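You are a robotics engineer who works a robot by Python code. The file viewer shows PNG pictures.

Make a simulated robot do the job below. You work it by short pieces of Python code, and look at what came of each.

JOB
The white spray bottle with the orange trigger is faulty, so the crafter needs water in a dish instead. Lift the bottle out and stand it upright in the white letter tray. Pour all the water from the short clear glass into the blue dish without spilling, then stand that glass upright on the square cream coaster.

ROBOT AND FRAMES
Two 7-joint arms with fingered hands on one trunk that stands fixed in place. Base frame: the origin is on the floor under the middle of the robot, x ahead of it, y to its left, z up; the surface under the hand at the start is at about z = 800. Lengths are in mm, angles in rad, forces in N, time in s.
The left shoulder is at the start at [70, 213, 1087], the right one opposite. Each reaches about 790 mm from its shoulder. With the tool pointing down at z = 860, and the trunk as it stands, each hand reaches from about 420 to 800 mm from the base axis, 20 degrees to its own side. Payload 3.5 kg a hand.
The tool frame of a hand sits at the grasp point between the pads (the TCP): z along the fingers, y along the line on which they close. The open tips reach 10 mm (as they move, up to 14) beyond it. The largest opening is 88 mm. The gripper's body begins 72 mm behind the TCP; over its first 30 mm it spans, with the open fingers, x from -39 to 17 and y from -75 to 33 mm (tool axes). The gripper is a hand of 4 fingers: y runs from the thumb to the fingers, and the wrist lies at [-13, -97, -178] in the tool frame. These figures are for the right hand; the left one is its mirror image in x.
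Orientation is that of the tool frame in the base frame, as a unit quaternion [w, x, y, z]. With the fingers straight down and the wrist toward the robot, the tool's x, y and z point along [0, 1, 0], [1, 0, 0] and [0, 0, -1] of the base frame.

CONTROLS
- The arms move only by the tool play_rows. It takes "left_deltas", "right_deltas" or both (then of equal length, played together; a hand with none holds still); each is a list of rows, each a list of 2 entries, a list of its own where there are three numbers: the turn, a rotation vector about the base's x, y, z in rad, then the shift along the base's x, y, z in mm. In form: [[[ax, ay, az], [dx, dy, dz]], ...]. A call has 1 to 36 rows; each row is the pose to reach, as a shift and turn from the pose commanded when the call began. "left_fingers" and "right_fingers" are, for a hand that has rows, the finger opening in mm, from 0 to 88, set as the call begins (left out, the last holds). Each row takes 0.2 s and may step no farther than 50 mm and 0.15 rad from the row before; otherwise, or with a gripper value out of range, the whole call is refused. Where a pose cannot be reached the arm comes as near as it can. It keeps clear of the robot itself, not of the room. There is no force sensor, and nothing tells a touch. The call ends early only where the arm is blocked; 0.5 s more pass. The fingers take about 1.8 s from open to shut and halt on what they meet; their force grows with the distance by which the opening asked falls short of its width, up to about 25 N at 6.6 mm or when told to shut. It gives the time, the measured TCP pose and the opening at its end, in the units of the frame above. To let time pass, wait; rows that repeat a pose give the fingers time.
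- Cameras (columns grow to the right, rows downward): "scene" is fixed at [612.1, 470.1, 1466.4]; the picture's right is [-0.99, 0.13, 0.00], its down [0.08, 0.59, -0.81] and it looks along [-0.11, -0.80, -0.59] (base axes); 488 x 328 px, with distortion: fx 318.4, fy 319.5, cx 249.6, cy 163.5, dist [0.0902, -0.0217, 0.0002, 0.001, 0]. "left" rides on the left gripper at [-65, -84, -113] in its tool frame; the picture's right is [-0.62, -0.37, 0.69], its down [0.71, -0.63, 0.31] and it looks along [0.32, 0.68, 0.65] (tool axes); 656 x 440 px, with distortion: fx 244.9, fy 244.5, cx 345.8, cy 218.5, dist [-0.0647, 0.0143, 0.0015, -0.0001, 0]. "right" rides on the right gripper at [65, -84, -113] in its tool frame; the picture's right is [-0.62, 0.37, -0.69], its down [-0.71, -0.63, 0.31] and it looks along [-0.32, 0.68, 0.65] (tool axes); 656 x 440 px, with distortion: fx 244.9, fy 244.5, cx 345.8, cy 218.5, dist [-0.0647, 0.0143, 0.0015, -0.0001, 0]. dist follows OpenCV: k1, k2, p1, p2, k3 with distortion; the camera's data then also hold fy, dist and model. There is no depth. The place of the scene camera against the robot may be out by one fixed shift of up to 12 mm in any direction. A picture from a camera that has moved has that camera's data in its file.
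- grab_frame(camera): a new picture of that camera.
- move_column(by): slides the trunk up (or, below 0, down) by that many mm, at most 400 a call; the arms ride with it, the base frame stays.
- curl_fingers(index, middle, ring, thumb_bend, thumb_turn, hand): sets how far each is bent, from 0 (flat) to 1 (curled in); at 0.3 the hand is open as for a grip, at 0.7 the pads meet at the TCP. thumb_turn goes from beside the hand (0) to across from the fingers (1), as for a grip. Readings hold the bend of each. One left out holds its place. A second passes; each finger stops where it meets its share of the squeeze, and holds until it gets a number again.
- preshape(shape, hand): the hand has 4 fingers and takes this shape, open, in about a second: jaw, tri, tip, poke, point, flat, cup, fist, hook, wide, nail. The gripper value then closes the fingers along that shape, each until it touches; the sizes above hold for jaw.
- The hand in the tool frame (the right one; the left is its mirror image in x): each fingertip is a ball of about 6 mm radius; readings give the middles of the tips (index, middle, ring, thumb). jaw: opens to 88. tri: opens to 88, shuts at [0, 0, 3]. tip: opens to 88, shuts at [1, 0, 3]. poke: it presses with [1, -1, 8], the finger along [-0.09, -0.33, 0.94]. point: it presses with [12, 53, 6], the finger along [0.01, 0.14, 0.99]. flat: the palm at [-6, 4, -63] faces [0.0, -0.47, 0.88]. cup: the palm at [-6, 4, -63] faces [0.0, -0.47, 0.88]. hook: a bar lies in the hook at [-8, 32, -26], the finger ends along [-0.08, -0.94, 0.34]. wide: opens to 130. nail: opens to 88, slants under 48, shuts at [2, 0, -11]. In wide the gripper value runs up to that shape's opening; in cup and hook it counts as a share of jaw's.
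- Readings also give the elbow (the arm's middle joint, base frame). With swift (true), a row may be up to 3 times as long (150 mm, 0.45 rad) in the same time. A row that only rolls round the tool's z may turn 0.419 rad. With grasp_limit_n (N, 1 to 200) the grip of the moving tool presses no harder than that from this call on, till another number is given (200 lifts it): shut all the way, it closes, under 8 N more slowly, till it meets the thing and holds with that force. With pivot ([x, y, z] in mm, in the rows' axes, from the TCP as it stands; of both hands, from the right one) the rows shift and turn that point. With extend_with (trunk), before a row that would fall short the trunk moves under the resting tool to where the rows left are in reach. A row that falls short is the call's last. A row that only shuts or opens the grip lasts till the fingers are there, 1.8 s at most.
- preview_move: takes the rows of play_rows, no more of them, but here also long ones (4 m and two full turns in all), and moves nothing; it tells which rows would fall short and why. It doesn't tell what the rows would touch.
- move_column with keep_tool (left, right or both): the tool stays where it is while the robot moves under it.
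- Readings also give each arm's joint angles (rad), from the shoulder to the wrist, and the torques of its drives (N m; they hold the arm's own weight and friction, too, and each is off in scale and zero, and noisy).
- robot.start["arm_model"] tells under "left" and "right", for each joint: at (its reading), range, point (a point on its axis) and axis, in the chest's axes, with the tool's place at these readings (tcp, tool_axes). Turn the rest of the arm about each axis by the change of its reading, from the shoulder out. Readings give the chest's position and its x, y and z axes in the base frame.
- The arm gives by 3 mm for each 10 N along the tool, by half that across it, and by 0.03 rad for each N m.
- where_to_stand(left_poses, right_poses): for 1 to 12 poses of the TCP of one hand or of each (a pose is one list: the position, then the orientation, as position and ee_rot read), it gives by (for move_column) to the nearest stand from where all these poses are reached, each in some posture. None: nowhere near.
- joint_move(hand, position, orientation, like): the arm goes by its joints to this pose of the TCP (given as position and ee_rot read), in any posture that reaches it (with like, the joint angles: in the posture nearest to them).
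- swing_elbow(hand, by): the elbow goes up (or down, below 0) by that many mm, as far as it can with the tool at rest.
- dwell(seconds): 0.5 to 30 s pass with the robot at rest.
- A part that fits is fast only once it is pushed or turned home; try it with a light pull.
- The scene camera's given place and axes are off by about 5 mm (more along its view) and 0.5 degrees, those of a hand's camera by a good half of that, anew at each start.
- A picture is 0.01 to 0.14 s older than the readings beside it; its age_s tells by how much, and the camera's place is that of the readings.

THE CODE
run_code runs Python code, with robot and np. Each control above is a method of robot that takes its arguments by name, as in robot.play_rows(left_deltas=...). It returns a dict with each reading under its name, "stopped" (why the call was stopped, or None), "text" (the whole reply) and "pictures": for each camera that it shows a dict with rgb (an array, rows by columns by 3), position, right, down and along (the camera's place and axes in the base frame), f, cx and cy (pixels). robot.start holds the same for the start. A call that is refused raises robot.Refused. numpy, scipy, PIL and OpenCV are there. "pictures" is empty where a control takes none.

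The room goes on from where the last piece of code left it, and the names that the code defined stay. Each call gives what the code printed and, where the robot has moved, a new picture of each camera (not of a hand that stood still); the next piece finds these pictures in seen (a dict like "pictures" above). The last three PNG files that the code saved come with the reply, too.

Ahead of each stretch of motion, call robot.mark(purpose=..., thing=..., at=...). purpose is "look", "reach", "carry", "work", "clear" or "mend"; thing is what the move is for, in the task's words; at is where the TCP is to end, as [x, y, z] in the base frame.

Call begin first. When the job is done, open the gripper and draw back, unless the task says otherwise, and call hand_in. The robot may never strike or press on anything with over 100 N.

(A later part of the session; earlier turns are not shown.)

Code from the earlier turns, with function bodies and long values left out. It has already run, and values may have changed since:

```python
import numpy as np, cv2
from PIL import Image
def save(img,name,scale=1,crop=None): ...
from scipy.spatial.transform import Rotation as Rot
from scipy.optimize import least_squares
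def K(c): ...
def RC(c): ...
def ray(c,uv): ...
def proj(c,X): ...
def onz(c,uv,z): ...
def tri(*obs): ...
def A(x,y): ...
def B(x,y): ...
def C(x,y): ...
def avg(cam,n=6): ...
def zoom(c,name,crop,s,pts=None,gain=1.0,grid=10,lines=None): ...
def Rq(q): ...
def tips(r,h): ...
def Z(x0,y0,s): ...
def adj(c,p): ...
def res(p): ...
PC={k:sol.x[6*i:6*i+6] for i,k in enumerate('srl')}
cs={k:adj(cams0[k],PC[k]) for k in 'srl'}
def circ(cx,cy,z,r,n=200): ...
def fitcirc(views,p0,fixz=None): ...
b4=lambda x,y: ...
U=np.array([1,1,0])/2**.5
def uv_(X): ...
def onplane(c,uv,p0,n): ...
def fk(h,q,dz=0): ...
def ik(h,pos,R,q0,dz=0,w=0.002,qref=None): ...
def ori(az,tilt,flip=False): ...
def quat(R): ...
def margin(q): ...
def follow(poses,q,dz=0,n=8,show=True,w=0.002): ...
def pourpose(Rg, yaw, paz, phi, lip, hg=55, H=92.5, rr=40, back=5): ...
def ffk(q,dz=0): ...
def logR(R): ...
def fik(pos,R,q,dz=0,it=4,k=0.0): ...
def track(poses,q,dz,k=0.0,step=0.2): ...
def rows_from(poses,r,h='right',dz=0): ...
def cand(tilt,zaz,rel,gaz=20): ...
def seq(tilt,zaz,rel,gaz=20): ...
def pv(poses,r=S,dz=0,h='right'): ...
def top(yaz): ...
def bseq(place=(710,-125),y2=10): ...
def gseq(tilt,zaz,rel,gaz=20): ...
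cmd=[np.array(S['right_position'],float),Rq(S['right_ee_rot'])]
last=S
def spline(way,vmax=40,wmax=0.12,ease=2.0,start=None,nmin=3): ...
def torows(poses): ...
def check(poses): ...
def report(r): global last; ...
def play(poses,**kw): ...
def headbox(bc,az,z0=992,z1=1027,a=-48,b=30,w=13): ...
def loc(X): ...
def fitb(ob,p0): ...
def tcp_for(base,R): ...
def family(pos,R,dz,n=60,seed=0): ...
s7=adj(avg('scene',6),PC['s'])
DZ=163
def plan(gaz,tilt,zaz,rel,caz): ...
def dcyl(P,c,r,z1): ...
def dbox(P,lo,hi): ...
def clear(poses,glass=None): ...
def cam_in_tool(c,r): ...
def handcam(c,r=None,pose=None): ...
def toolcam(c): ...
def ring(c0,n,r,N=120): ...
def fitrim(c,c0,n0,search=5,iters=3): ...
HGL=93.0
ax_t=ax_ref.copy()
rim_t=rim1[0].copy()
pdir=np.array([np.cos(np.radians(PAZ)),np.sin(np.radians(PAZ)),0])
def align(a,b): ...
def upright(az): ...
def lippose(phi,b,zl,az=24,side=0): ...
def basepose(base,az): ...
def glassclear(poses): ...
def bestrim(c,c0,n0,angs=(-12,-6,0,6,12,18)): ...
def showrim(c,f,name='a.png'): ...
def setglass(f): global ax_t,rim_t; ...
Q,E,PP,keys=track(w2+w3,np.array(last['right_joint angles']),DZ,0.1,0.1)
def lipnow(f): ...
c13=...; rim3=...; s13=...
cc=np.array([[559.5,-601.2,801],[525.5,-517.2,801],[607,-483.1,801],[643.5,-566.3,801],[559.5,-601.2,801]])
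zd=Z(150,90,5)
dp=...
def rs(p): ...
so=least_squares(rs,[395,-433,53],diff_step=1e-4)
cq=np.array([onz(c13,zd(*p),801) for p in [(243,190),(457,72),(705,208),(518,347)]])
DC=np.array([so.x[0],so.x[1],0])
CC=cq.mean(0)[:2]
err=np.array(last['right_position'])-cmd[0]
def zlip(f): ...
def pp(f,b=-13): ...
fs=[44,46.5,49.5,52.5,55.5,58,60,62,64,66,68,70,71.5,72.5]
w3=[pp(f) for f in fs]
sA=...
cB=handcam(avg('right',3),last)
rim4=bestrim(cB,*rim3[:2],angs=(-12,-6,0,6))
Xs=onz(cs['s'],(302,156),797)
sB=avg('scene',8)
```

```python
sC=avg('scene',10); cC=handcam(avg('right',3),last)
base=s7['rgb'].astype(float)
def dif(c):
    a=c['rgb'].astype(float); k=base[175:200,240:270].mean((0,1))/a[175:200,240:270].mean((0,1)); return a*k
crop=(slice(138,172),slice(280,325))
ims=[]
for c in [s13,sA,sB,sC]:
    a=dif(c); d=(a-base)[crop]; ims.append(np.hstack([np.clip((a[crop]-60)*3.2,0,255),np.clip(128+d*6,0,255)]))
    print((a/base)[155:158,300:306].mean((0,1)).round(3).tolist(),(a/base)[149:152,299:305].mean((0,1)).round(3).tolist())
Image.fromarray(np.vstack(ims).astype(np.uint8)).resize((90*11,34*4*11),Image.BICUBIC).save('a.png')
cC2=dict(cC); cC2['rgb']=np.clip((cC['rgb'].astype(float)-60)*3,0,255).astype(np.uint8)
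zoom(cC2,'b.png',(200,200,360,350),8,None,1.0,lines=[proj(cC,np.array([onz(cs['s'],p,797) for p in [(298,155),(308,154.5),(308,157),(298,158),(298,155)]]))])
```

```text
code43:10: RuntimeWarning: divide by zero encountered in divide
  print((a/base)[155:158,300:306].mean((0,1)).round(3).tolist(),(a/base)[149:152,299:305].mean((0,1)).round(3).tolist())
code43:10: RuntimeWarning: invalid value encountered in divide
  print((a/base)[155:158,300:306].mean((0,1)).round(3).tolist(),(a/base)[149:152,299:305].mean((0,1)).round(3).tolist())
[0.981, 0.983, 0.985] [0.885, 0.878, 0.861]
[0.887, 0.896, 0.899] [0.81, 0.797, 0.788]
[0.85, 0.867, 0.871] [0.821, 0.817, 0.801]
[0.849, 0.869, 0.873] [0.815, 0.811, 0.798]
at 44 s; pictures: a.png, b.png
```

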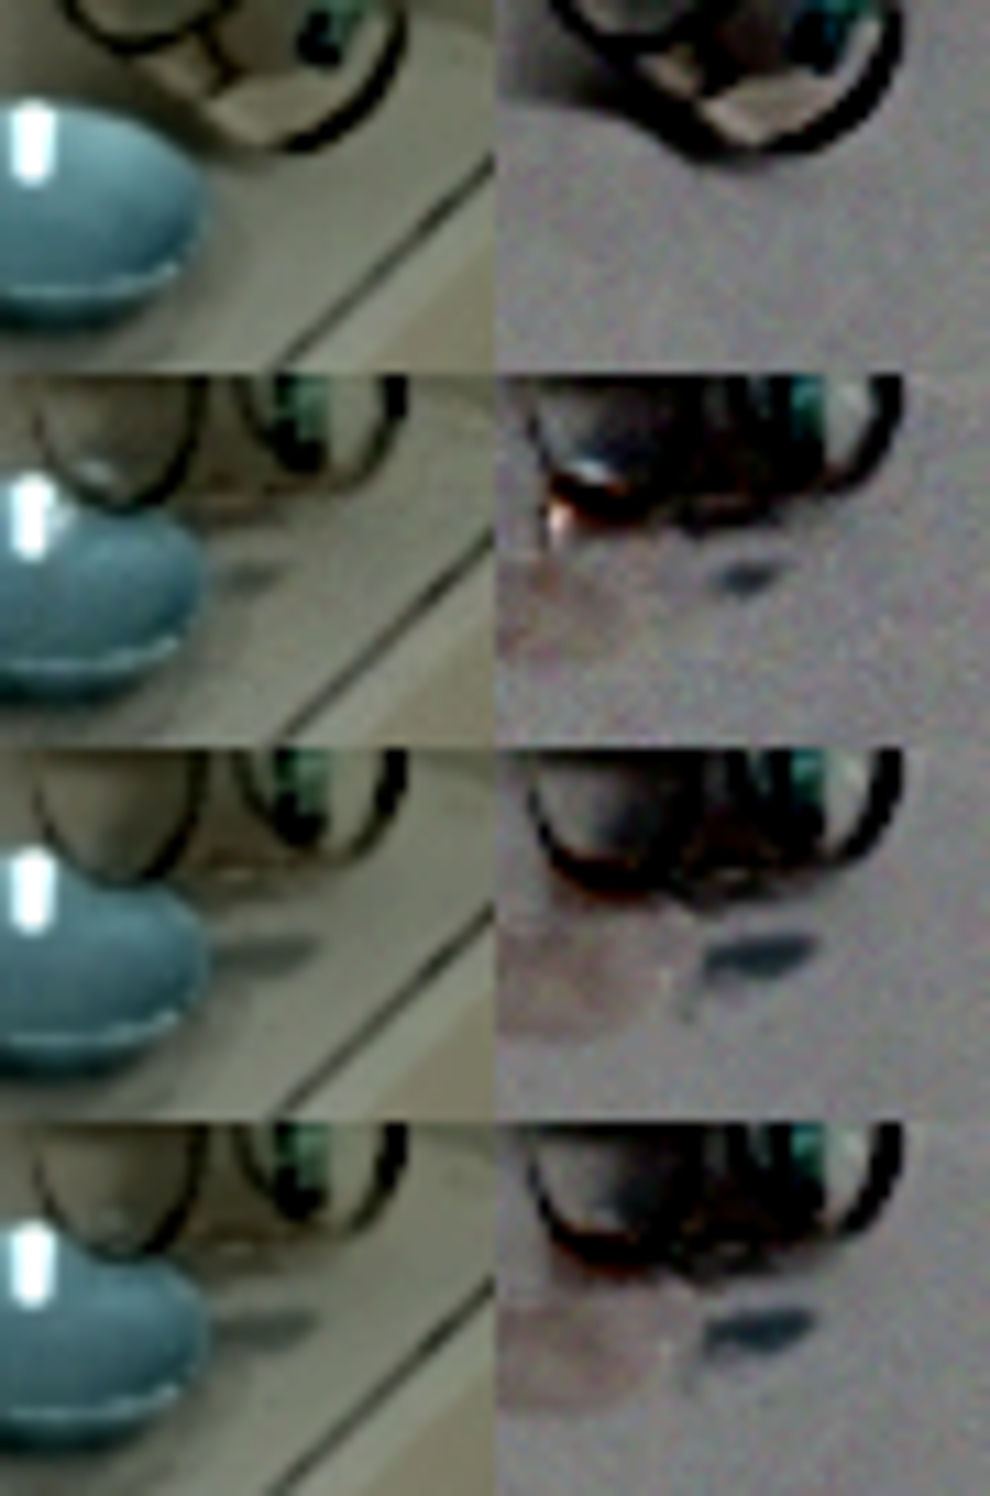

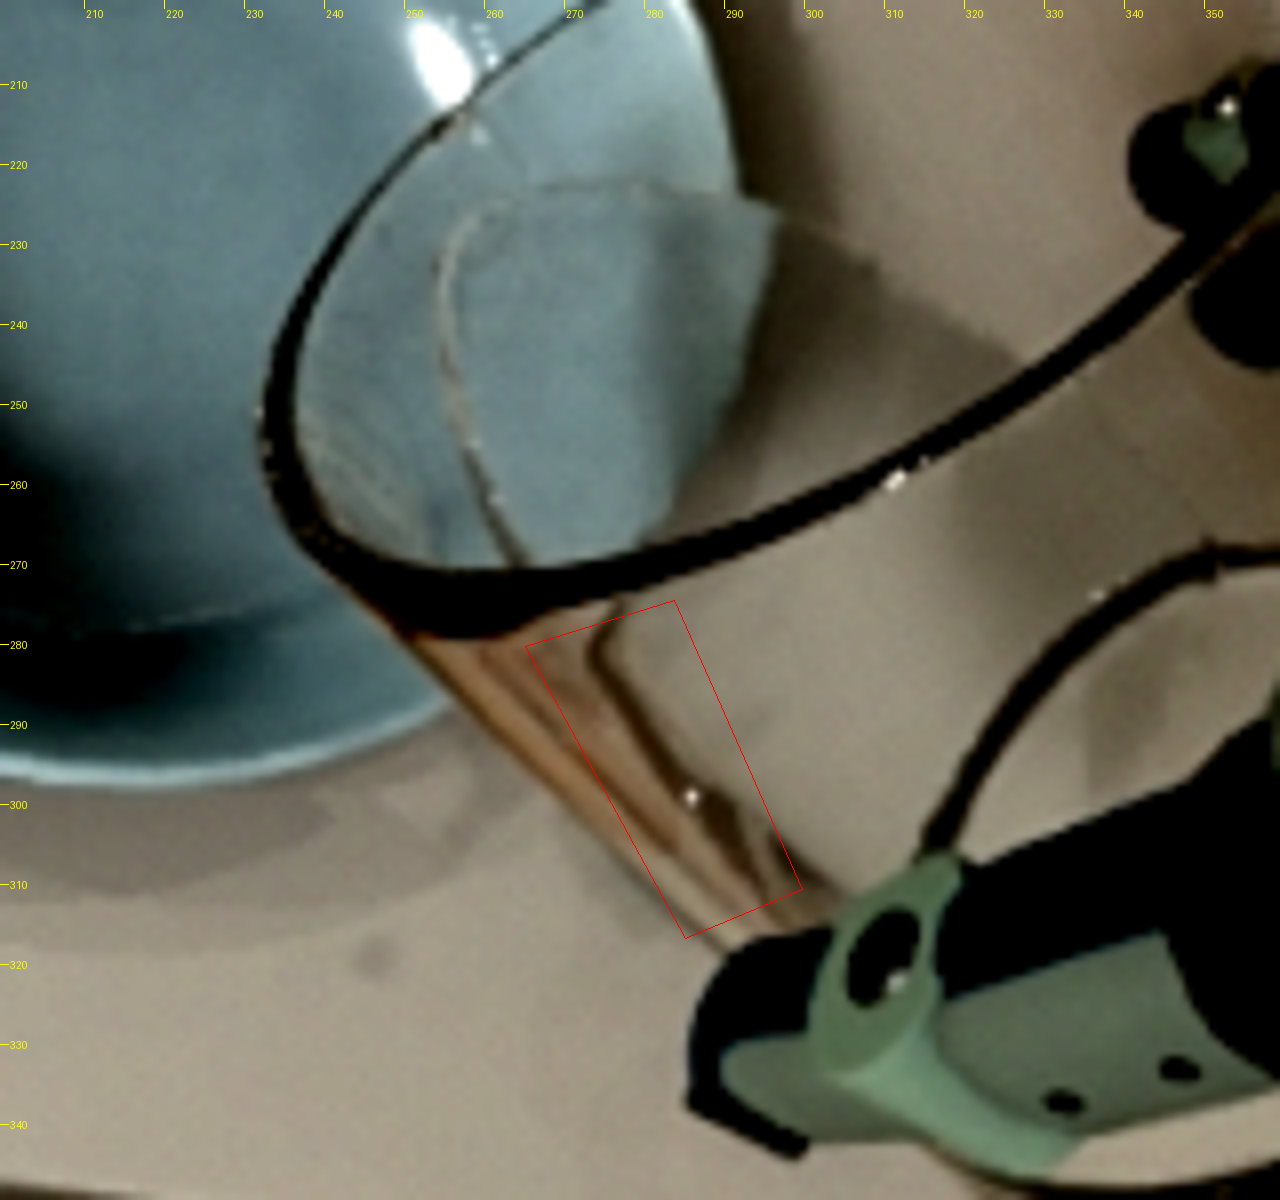

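```python
setglass(rim4); err=np.array(last['right_position'])-cmd[0]
def zlip(f): return float(np.interp(f,[71,78,85,90,115],[859,855,851,850,850]))
fs=[76.5,82,87.5,92.5,97,101,104,106.5,108,109]
w4=[pp(f,-13) for f in fs]; print(check(w4),glassclear(w4),clear(w4),[round(float(np.degrees(np.linalg.norm(logR(w4[0][1]@cmd[1].T)))),1)])
if check(w4)=='ok':
    r=play(w4)
    cD=handcam(robot.grab_frame(camera='right')['pictures']['right'],last)
    r=robot.dwell(seconds=1.5); report(r)
    cE=handcam(avg('right',2),last)
    zoom(cD,'a.png',(90,60,420,380),4,None,1.5); zoom(cE,'c.png',(90,60,420,380),4,None,1.5)
    sE=avg('scene',6); zoom(sE,'b.png',(255,110,335,180),14,None,1.6)
```

```text
ok [(12, 41, 76), (13, 46, 82), (15, 52, 88), (14, 51, 92), (14, 51, 97), (14, 51, 101), (14, 51, 104), (14, 51, 107), (14, 51, 108), (14, 51, 109)] {'bottle': 251, 'dish': 47, 'jar': 115, 'org': 118, 'top': 78, 'tray': 212, 'back': 259, 'side': 202} [5.1]
t 46.3 stopped None pos [360.0, -446.4, 904.4] dpos [-2.39  0.77  0.24] drot [0.002, -0.001, 0.001] w 74.3
 q [1.871, 0.005, -0.206, 1.742, 0.689, -0.321, 0.712] elbow [360.3, -219.0, 1314.3] u 100 chest [5.0, -0.8, 1253.2]
 tips [[4.8, 43.6, 4.8], [-9.2, 37.9, 3.7], [-22.3, 36.9, 0.1], [-0.2, -42.2, 3.4]] tau [13.4, -1.32, -2.27, -1.17, 1.84, -0.18, 0.03]
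t 47.8 stopped None pos [360.0, -446.2, 904.4] dpos [-2.39  0.97  0.24] drot [0.001, -0.003, 0.002] w 73.9
 q [1.873, 0.005, -0.206, 1.744, 0.689, -0.319, 0.714] elbow [360.3, -219.0, 1314.3] u 100 chest [4.8, -0.9, 1253.2]
 tips [[5.3, 43.7, 3.5], [-9.2, 37.9, 3.7], [-23.2, 37.7, 1.5], [-1.1, -42.2, 2.6]] tau [13.35, -0.83, -2.44, -1.32, 1.76, -0.18, -0.04]
at 48 s; pictures: scene, right, a.png, c.png, b.png
```

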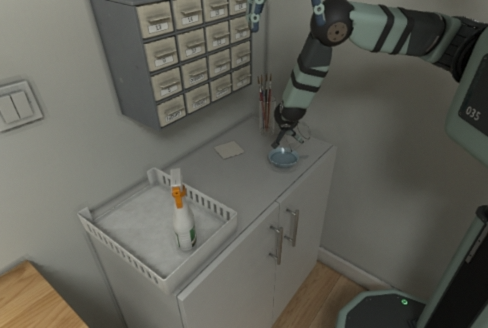

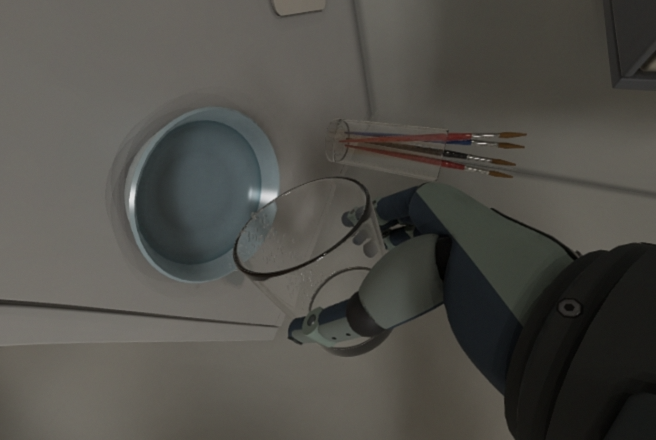

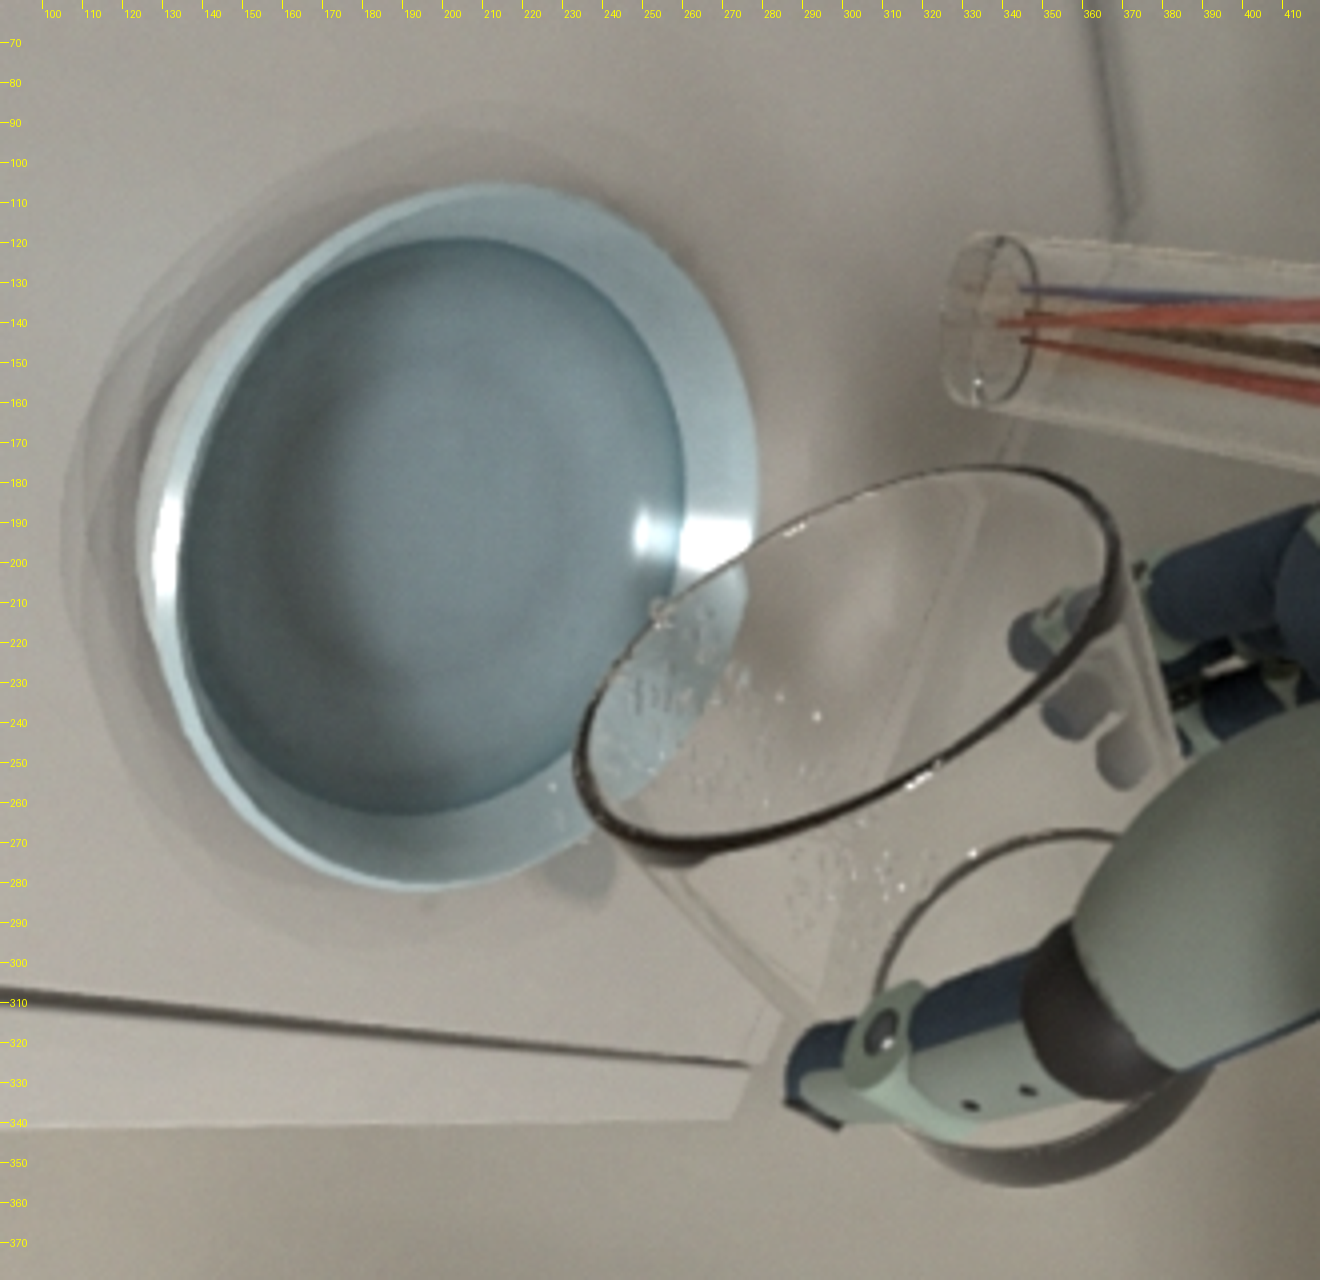

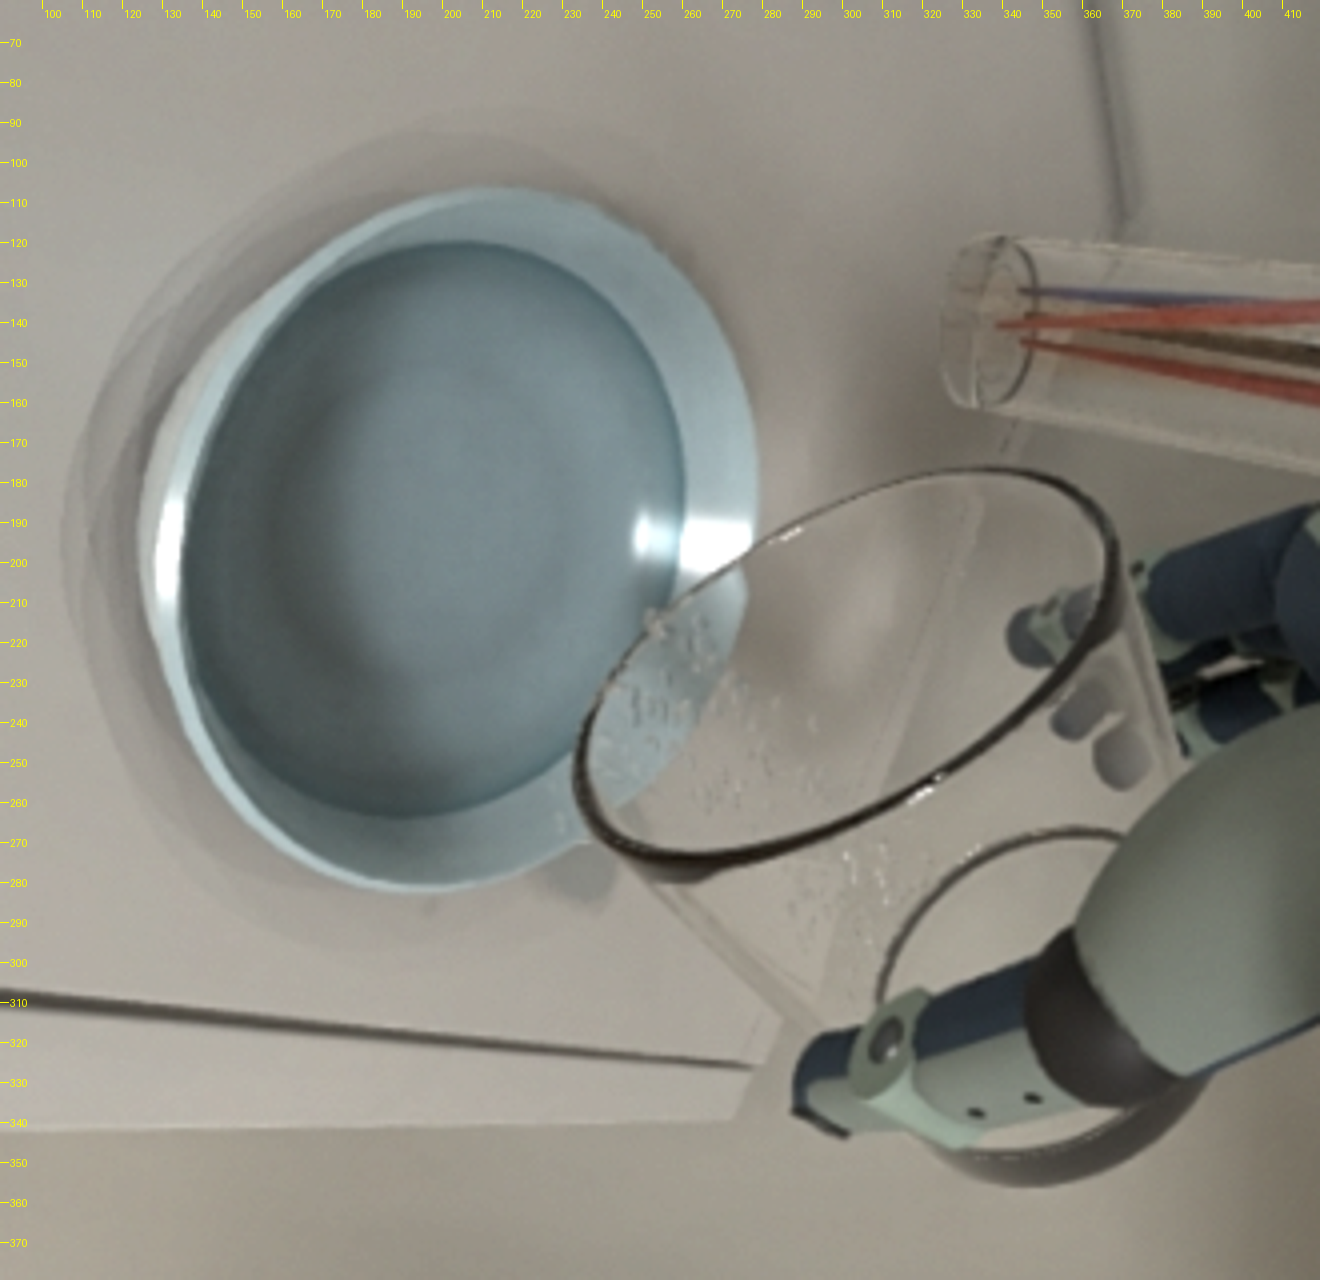

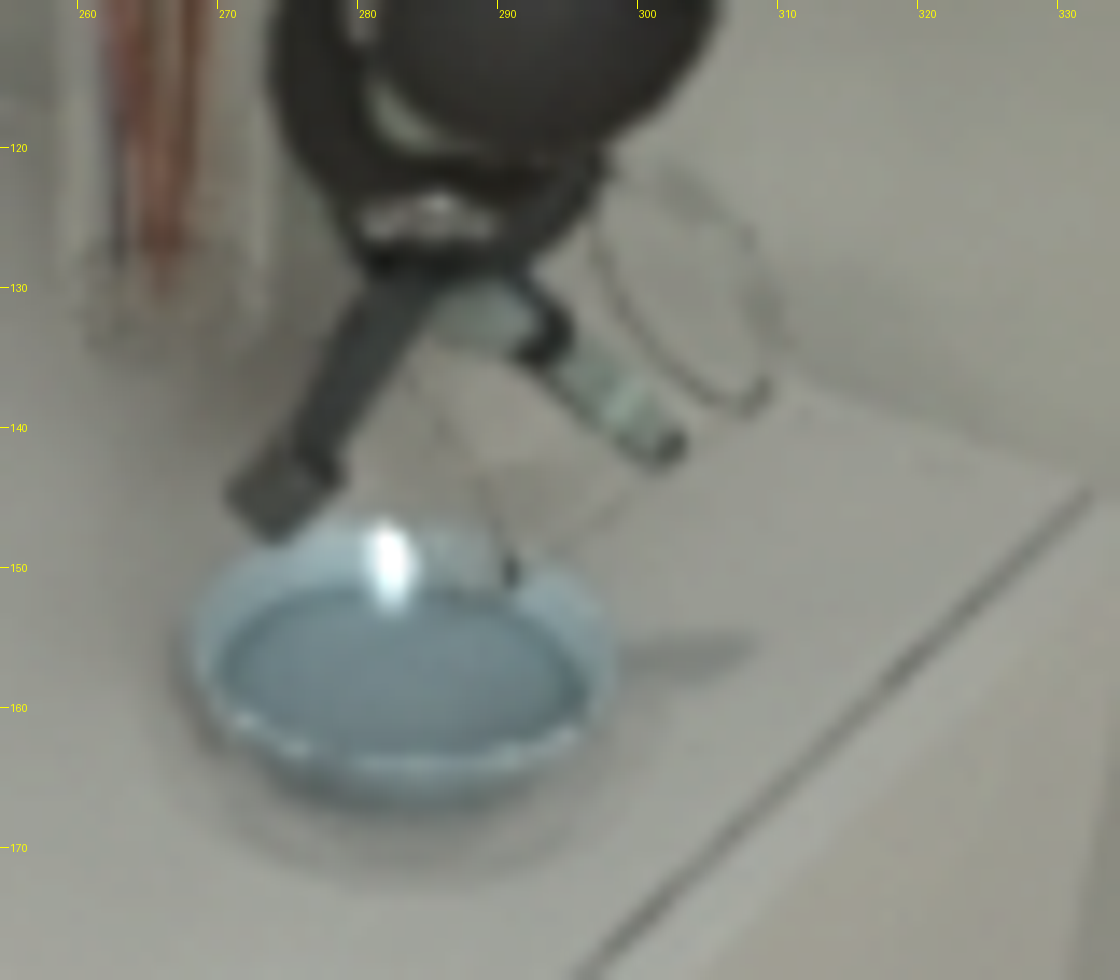

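```python
cF=handcam(avg('right',2),last); rim5=bestrim(cF,*rim4[:2],angs=(-6,0,6)); showrim(cF,rim5); lipnow(rim5); setglass(rim5)
def tiltbase(base,az,phi):
    R=Rot.from_rotvec(np.cross([0,0,1],pdir)*np.radians(phi)).as_matrix()@upright(az)
    return np.array(base,float)-R@(rim_t-ax_t*HGL),R
CAZ=4
w5=spline([lippose(80,-10,872),lippose(48,15,922),tiltbase((450,-478,866),16,18),basepose((545,-530,845),7),basepose((CC[0],CC[1],816),CAZ)],vmax=30,wmax=.1,ease=2.5)
print(len(w5),check(w5),glassclear(w5),clear(w5))
Q,E,PP,keys=track(w5,np.array(last['right_joint angles']),DZ,0.1,0.1)
print('margin',min(margin(q) for q in Q),(PP[:,3:6]@U).min(0),E.max())
if check(w5)=='ok' and min(g_[0] for g_ in glassclear(w5))>9 and (PP[:,3:6]@U).min()>-240:
    robot.mark(purpose='carry',thing='short clear glass to the square cream coaster',at=basepose((CC[0],CC[1],801),CAZ)[0].tolist())
    r=play(w5)
    cG=handcam(avg('right',3),last); rim6=bestrim(cG,*rim5[:2],angs=(-12,-6,0,6,12)); showrim(cG,rim6)
    sG=adj(avg('scene',8),PC['s']); zoom(sG,'b.png',(200,100,320,180),10,None,1.6)
```

```text
rim tool [ 39.7   -1.05 -10.28] [0.928, -0.042, -0.37] 110 0.42 turned in hand 2.0 deg world [ 394.39 -431.65  887.4 ] [0.875, 0.383, -0.296]
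tilt 107.9 az 22.8 lip [ 383.3  -436.19  850.29] along/side -12.1 1.0
code36:21: RuntimeWarning: invalid value encountered in arccos
  o.append((round(float(dcyl(P,DC,54,834).min())),round(float(P[:,2].min()-797)),round(float(np.degrees(np.arccos((R@ax_t)[2]))))))
Traceback (most recent call last):
  File "code45", line 8, in <module>
    print(len(w5),check(w5),glassclear(w5),clear(w5))
                            ~~~~~~~~~~^^^^
  File "code36", line 21, in glassclear
    o.append((round(float(dcyl(P,DC,54,834).min())),round(float(P[:,2].min()-797)),round(float(np.degrees(np.arccos((R@ax_t)[2]))))))
                                                                                   ~~~~~^^^^^^^^^^^^^^^^^^^^^^^^^^^^^^^^^^^^^^^^^^^
ValueError: cannot convert float NaN to integer
at 48 s; pictures: scene, a.png
```

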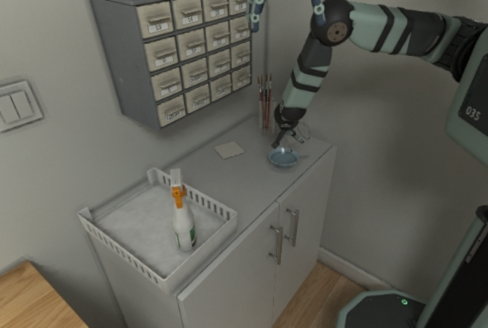

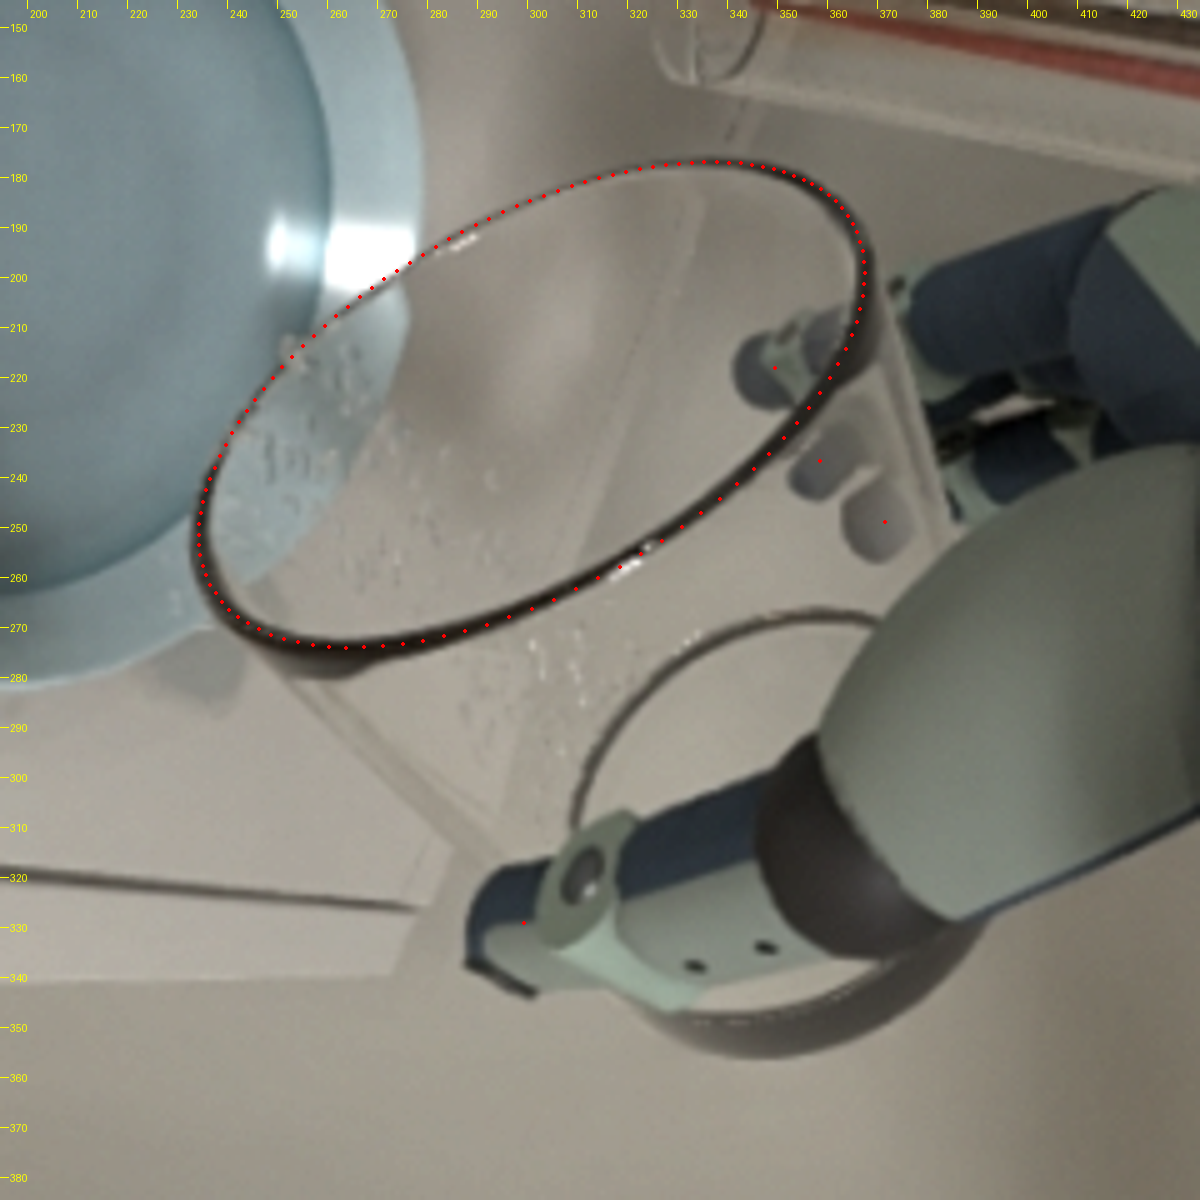

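```python
def glassclear(poses):
    o=[]
    for p,R in poses:
        P=np.vstack([ring(rim_t-ax_t*h,ax_t,40-5.5*h/HGL,36) for h in np.linspace(0,HGL,14)])@R.T+p
        o.append((round(float(dcyl(P,DC,54,834).min())),round(float(P[:,2].min()-797)),round(float(np.degrees(np.arccos(np.clip((R@ax_t)[2],-1,1)))))))
    return o
print(len(w5),check(w5),glassclear(w5),clear(w5))
Q,E,PP,keys=track(w5,np.array(last['right_joint angles']),DZ,0.1,0.1)
print('margin',min(margin(q) for q in Q),(PP[:,3:6]@U).min(0),E.max())
if check(w5)=='ok' and min(g_[0] for g_ in glassclear(w5))>9 and (PP[:,3:6]@U).min()>-240:
    robot.mark(purpose='carry',thing='short clear glass to the square cream coaster',at=basepose((CC[0],CC[1],801),CAZ)[0].tolist())
    r=play(w5)
    cG=handcam(avg('right',3),last); rim6=bestrim(cG,*rim5[:2],angs=(-12,-6,0,6,12)); showrim(cG,rim6)
    sG=adj(avg('scene',8),PC['s']); zoom(sG,'b.png',(200,100,320,180),10,None,1.6)
```

```text
25 ok [(16, 53, 107), (17, 54, 104), (21, 58, 98), (25, 62, 93), (30, 67, 87), (32, 64, 82), (33, 62, 76), (34, 62, 71), (35, 63, 66), (35, 65, 60), (33, 66, 55), (30, 66, 49), (28, 65, 44), (27, 64, 38), (25, 62, 33), (24, 61, 28), (23, 59, 23), (28, 58, 18), (32, 57, 13), (42, 56, 8), (65, 54, 3), (91, 48, 0), (114, 33, 0), (127, 23, 0), (131, 19, 0)] {'bottle': 253, 'dish': 37, 'jar': 54, 'org': 55, 'top': 39, 'tray': 215, 'back': 56, 'side': 177}
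margin 0.24010526133693455 [-179.3  -145.6  -109.68] 0.0025324606080009346
t 53.3 stopped None pos [576.5, -547.2, 869.2] dpos [-2.44 -0.38  0.96] drot [-0.001, 0.007, -0.0] w 74.0
 q [1.323, 0.876, 0.468, 1.127, -0.339, 0.866, 0.73] elbow [256.3, -434.4, 1180.3] u -126 chest [3.3, -3.4, 1255.1]
 tips [[4.6, 43.2, 3.9], [-10.2, 37.6, 4.4], [-23.3, 36.8, 1.2], [-1.1, -42.2, 2.6]] tau [11.19, 2.21, 3.11, -3.87, -0.93, 0.85, 0.14]
rim tool [39.58 -0.32 -7.15] [0.946, -0.029, -0.324] 113 0.21 turned in hand 4.1 deg world [ 584.38 -547.42  908.64] [0.045, 0.005, 0.999]
at 53 s; pictures: scene, right, a.png, b.png
```

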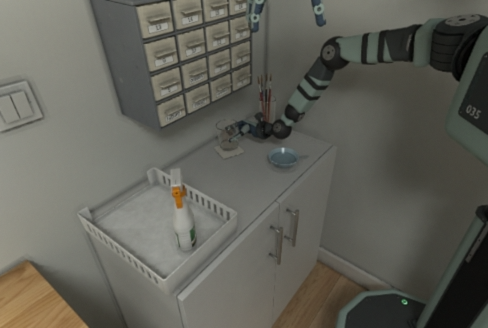

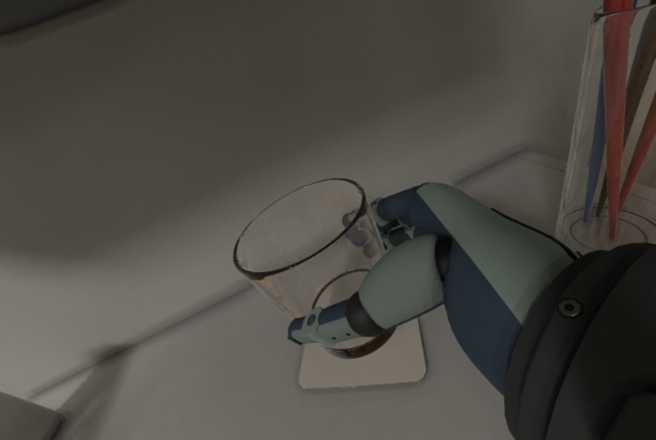

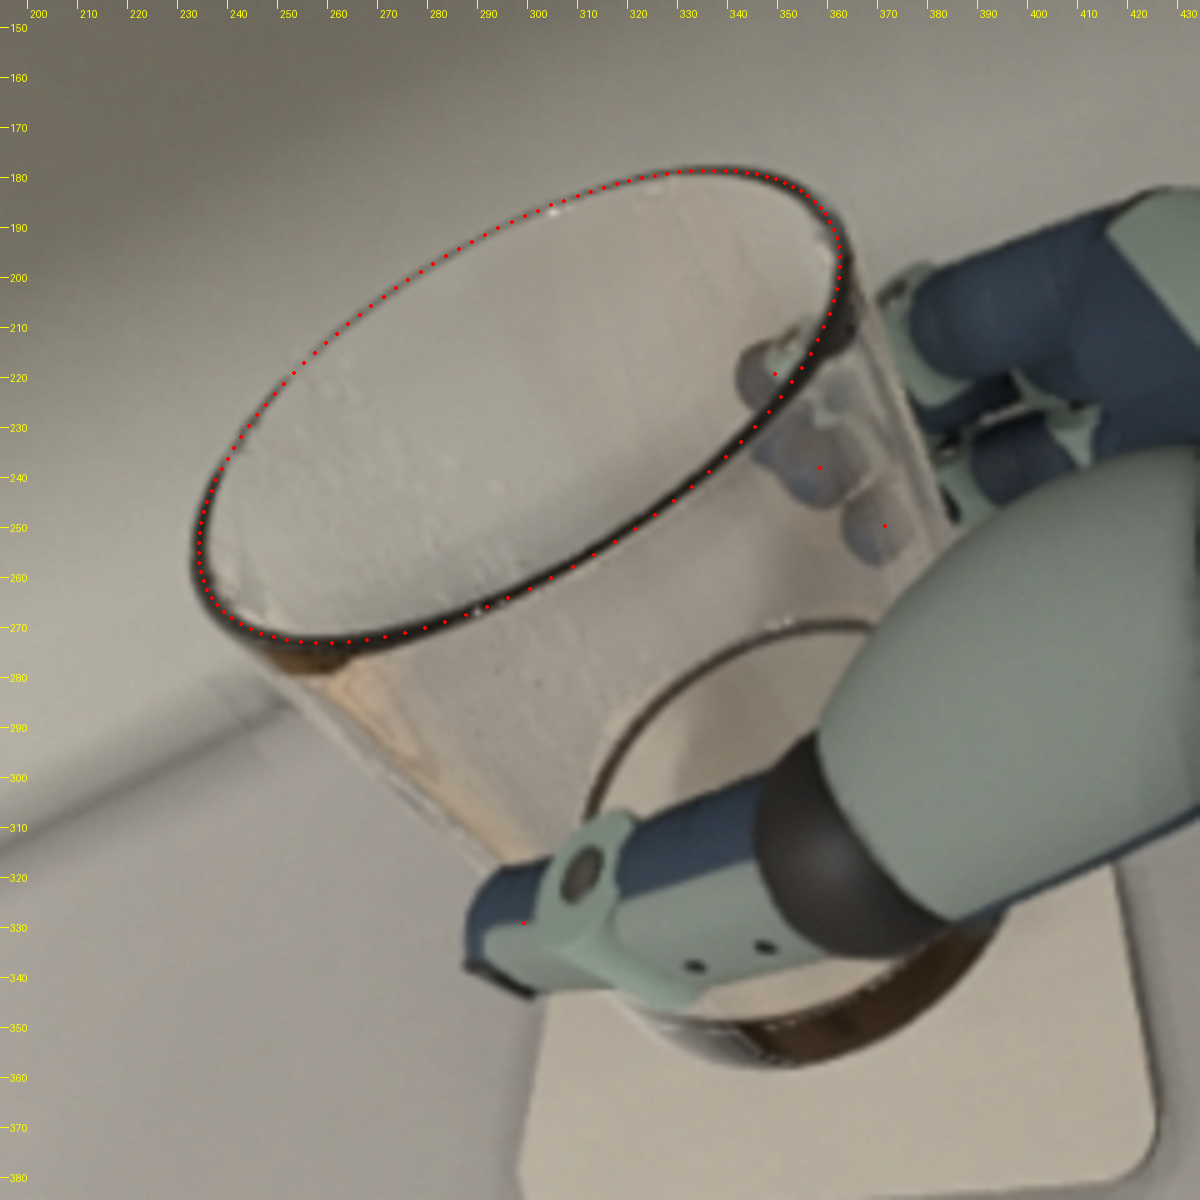

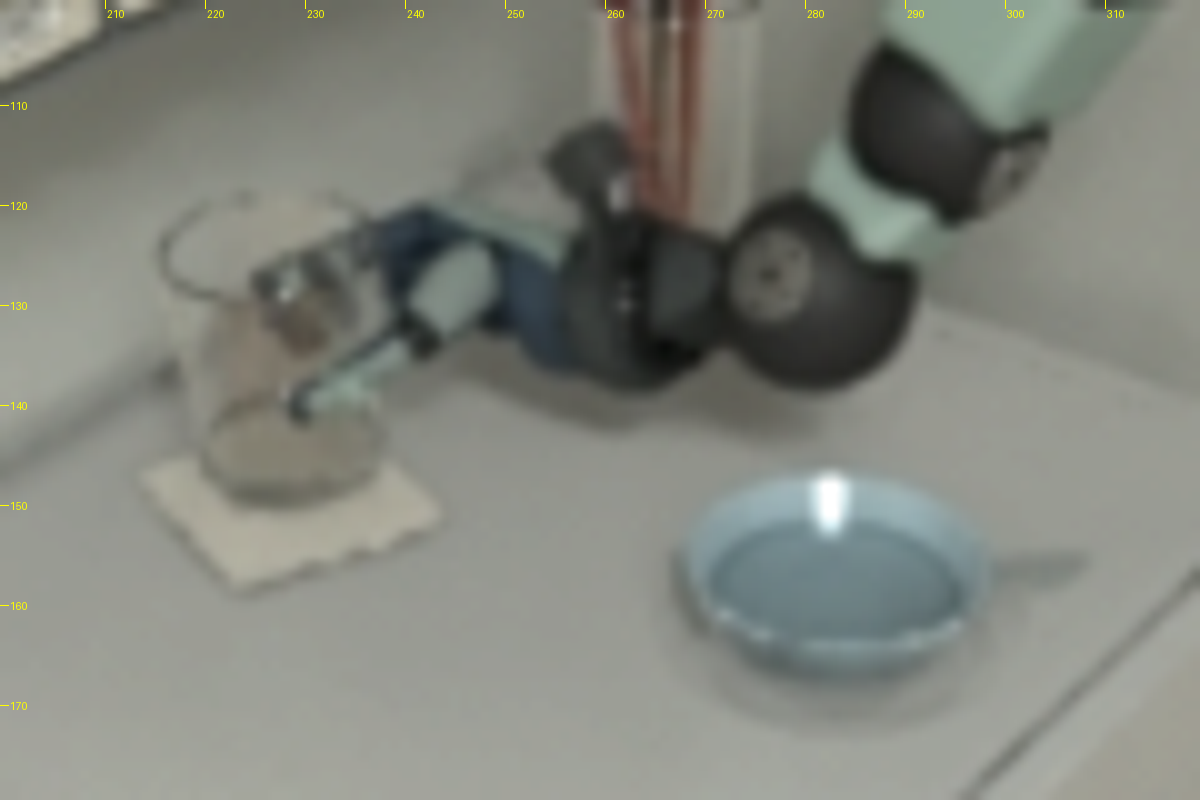

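```python
setglass(rim6); Rm=Rq(last['right_ee_rot']); pm=np.array(last['right_position'])
base=pm+Rm@(rim_t-ax_t*HGL); print('base',base,(Rm@ax_t).round(3).tolist())
cq2=np.vstack([cq,cq[:1]]); dense=np.vstack([np.linspace(a,b,20) for a,b in zip(cq2,cq2[1:])])
zoom(cG,'a.png',(280,250,450,405),7,None,1.6,lines=[proj(cG,dense),proj(toolcam(cG),ring(rim_t-ax_t*HGL,ax_t,33.5))])
```

```text
base [ 579.08 -546.61  815.8 ] [0.057, -0.009, 0.998]
at 53 s; pictures: a.png
```

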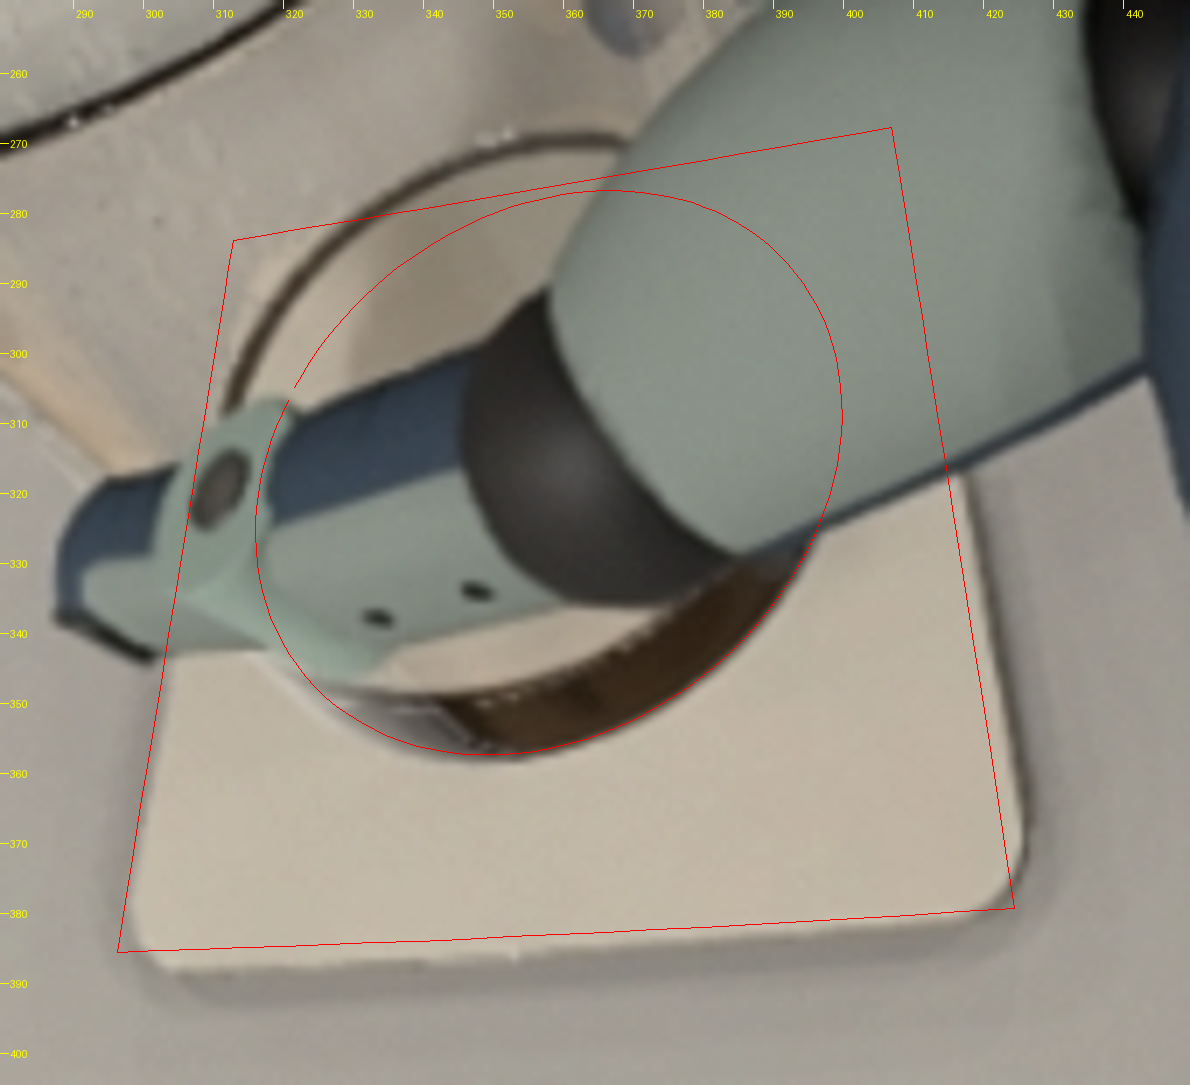

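```python
err=np.array(last['right_position'])-cmd[0]; er=logR(Rq(last['right_ee_rot'])@cmd[1].T)
def bp(z):
    p,R=basepose((582.5,-547,z),CAZ); return p-err*.9,Rot.from_rotvec(-er*.6).as_matrix()@R
p1,R1=bp(812); way=[((p1+cmd[0])/2,Rot.from_rotvec(logR(R1@cmd[1].T)*.5).as_matrix()@cmd[1]),bp(809),bp(804.5),bp(801.5),bp(799.8)]
print(check(way)); r=play(way)
cH=handcam(avg('right',3),last); rim7=bestrim(cH,*rim6[:2],angs=(-6,0,6)); showrim(cH,rim7)
zoom(cH,'c.png',(280,250,450,405),7,None,1.6)
sH=adj(avg('scene',8),PC['s']); zoom(sH,'b.png',(200,100,320,180),10,None,1.6)
```

```text
ok
t 54.5 stopped None pos [577.5, -546.8, 853.2] dpos [-1.58 -0.02  1.09] drot [0.003, 0.0, -0.0] w 74.0
 q [1.203, 0.817, 0.49, 1.0, -0.38, 0.894, 0.799] elbow [258.7, -417.4, 1155.8] u -112 chest [3.4, -3.3, 1255.1]
 tips [[4.6, 43.2, 3.9], [-10.2, 37.6, 4.4], [-23.4, 37.9, 1.3], [-1.1, -42.2, 2.6]] tau [10.51, 3.41, 1.8, -3.58, -0.81, 0.83, 0.1]
rim tool [39.56 -0.42 -7.27] [0.946, -0.029, -0.324] 115 0.27 turned in hand 4.1 deg world [ 582.84 -546.73  893.06] [-0.016, 0.01, 1.0]
at 55 s; pictures: scene, right, a.png, c.png, b.png
```

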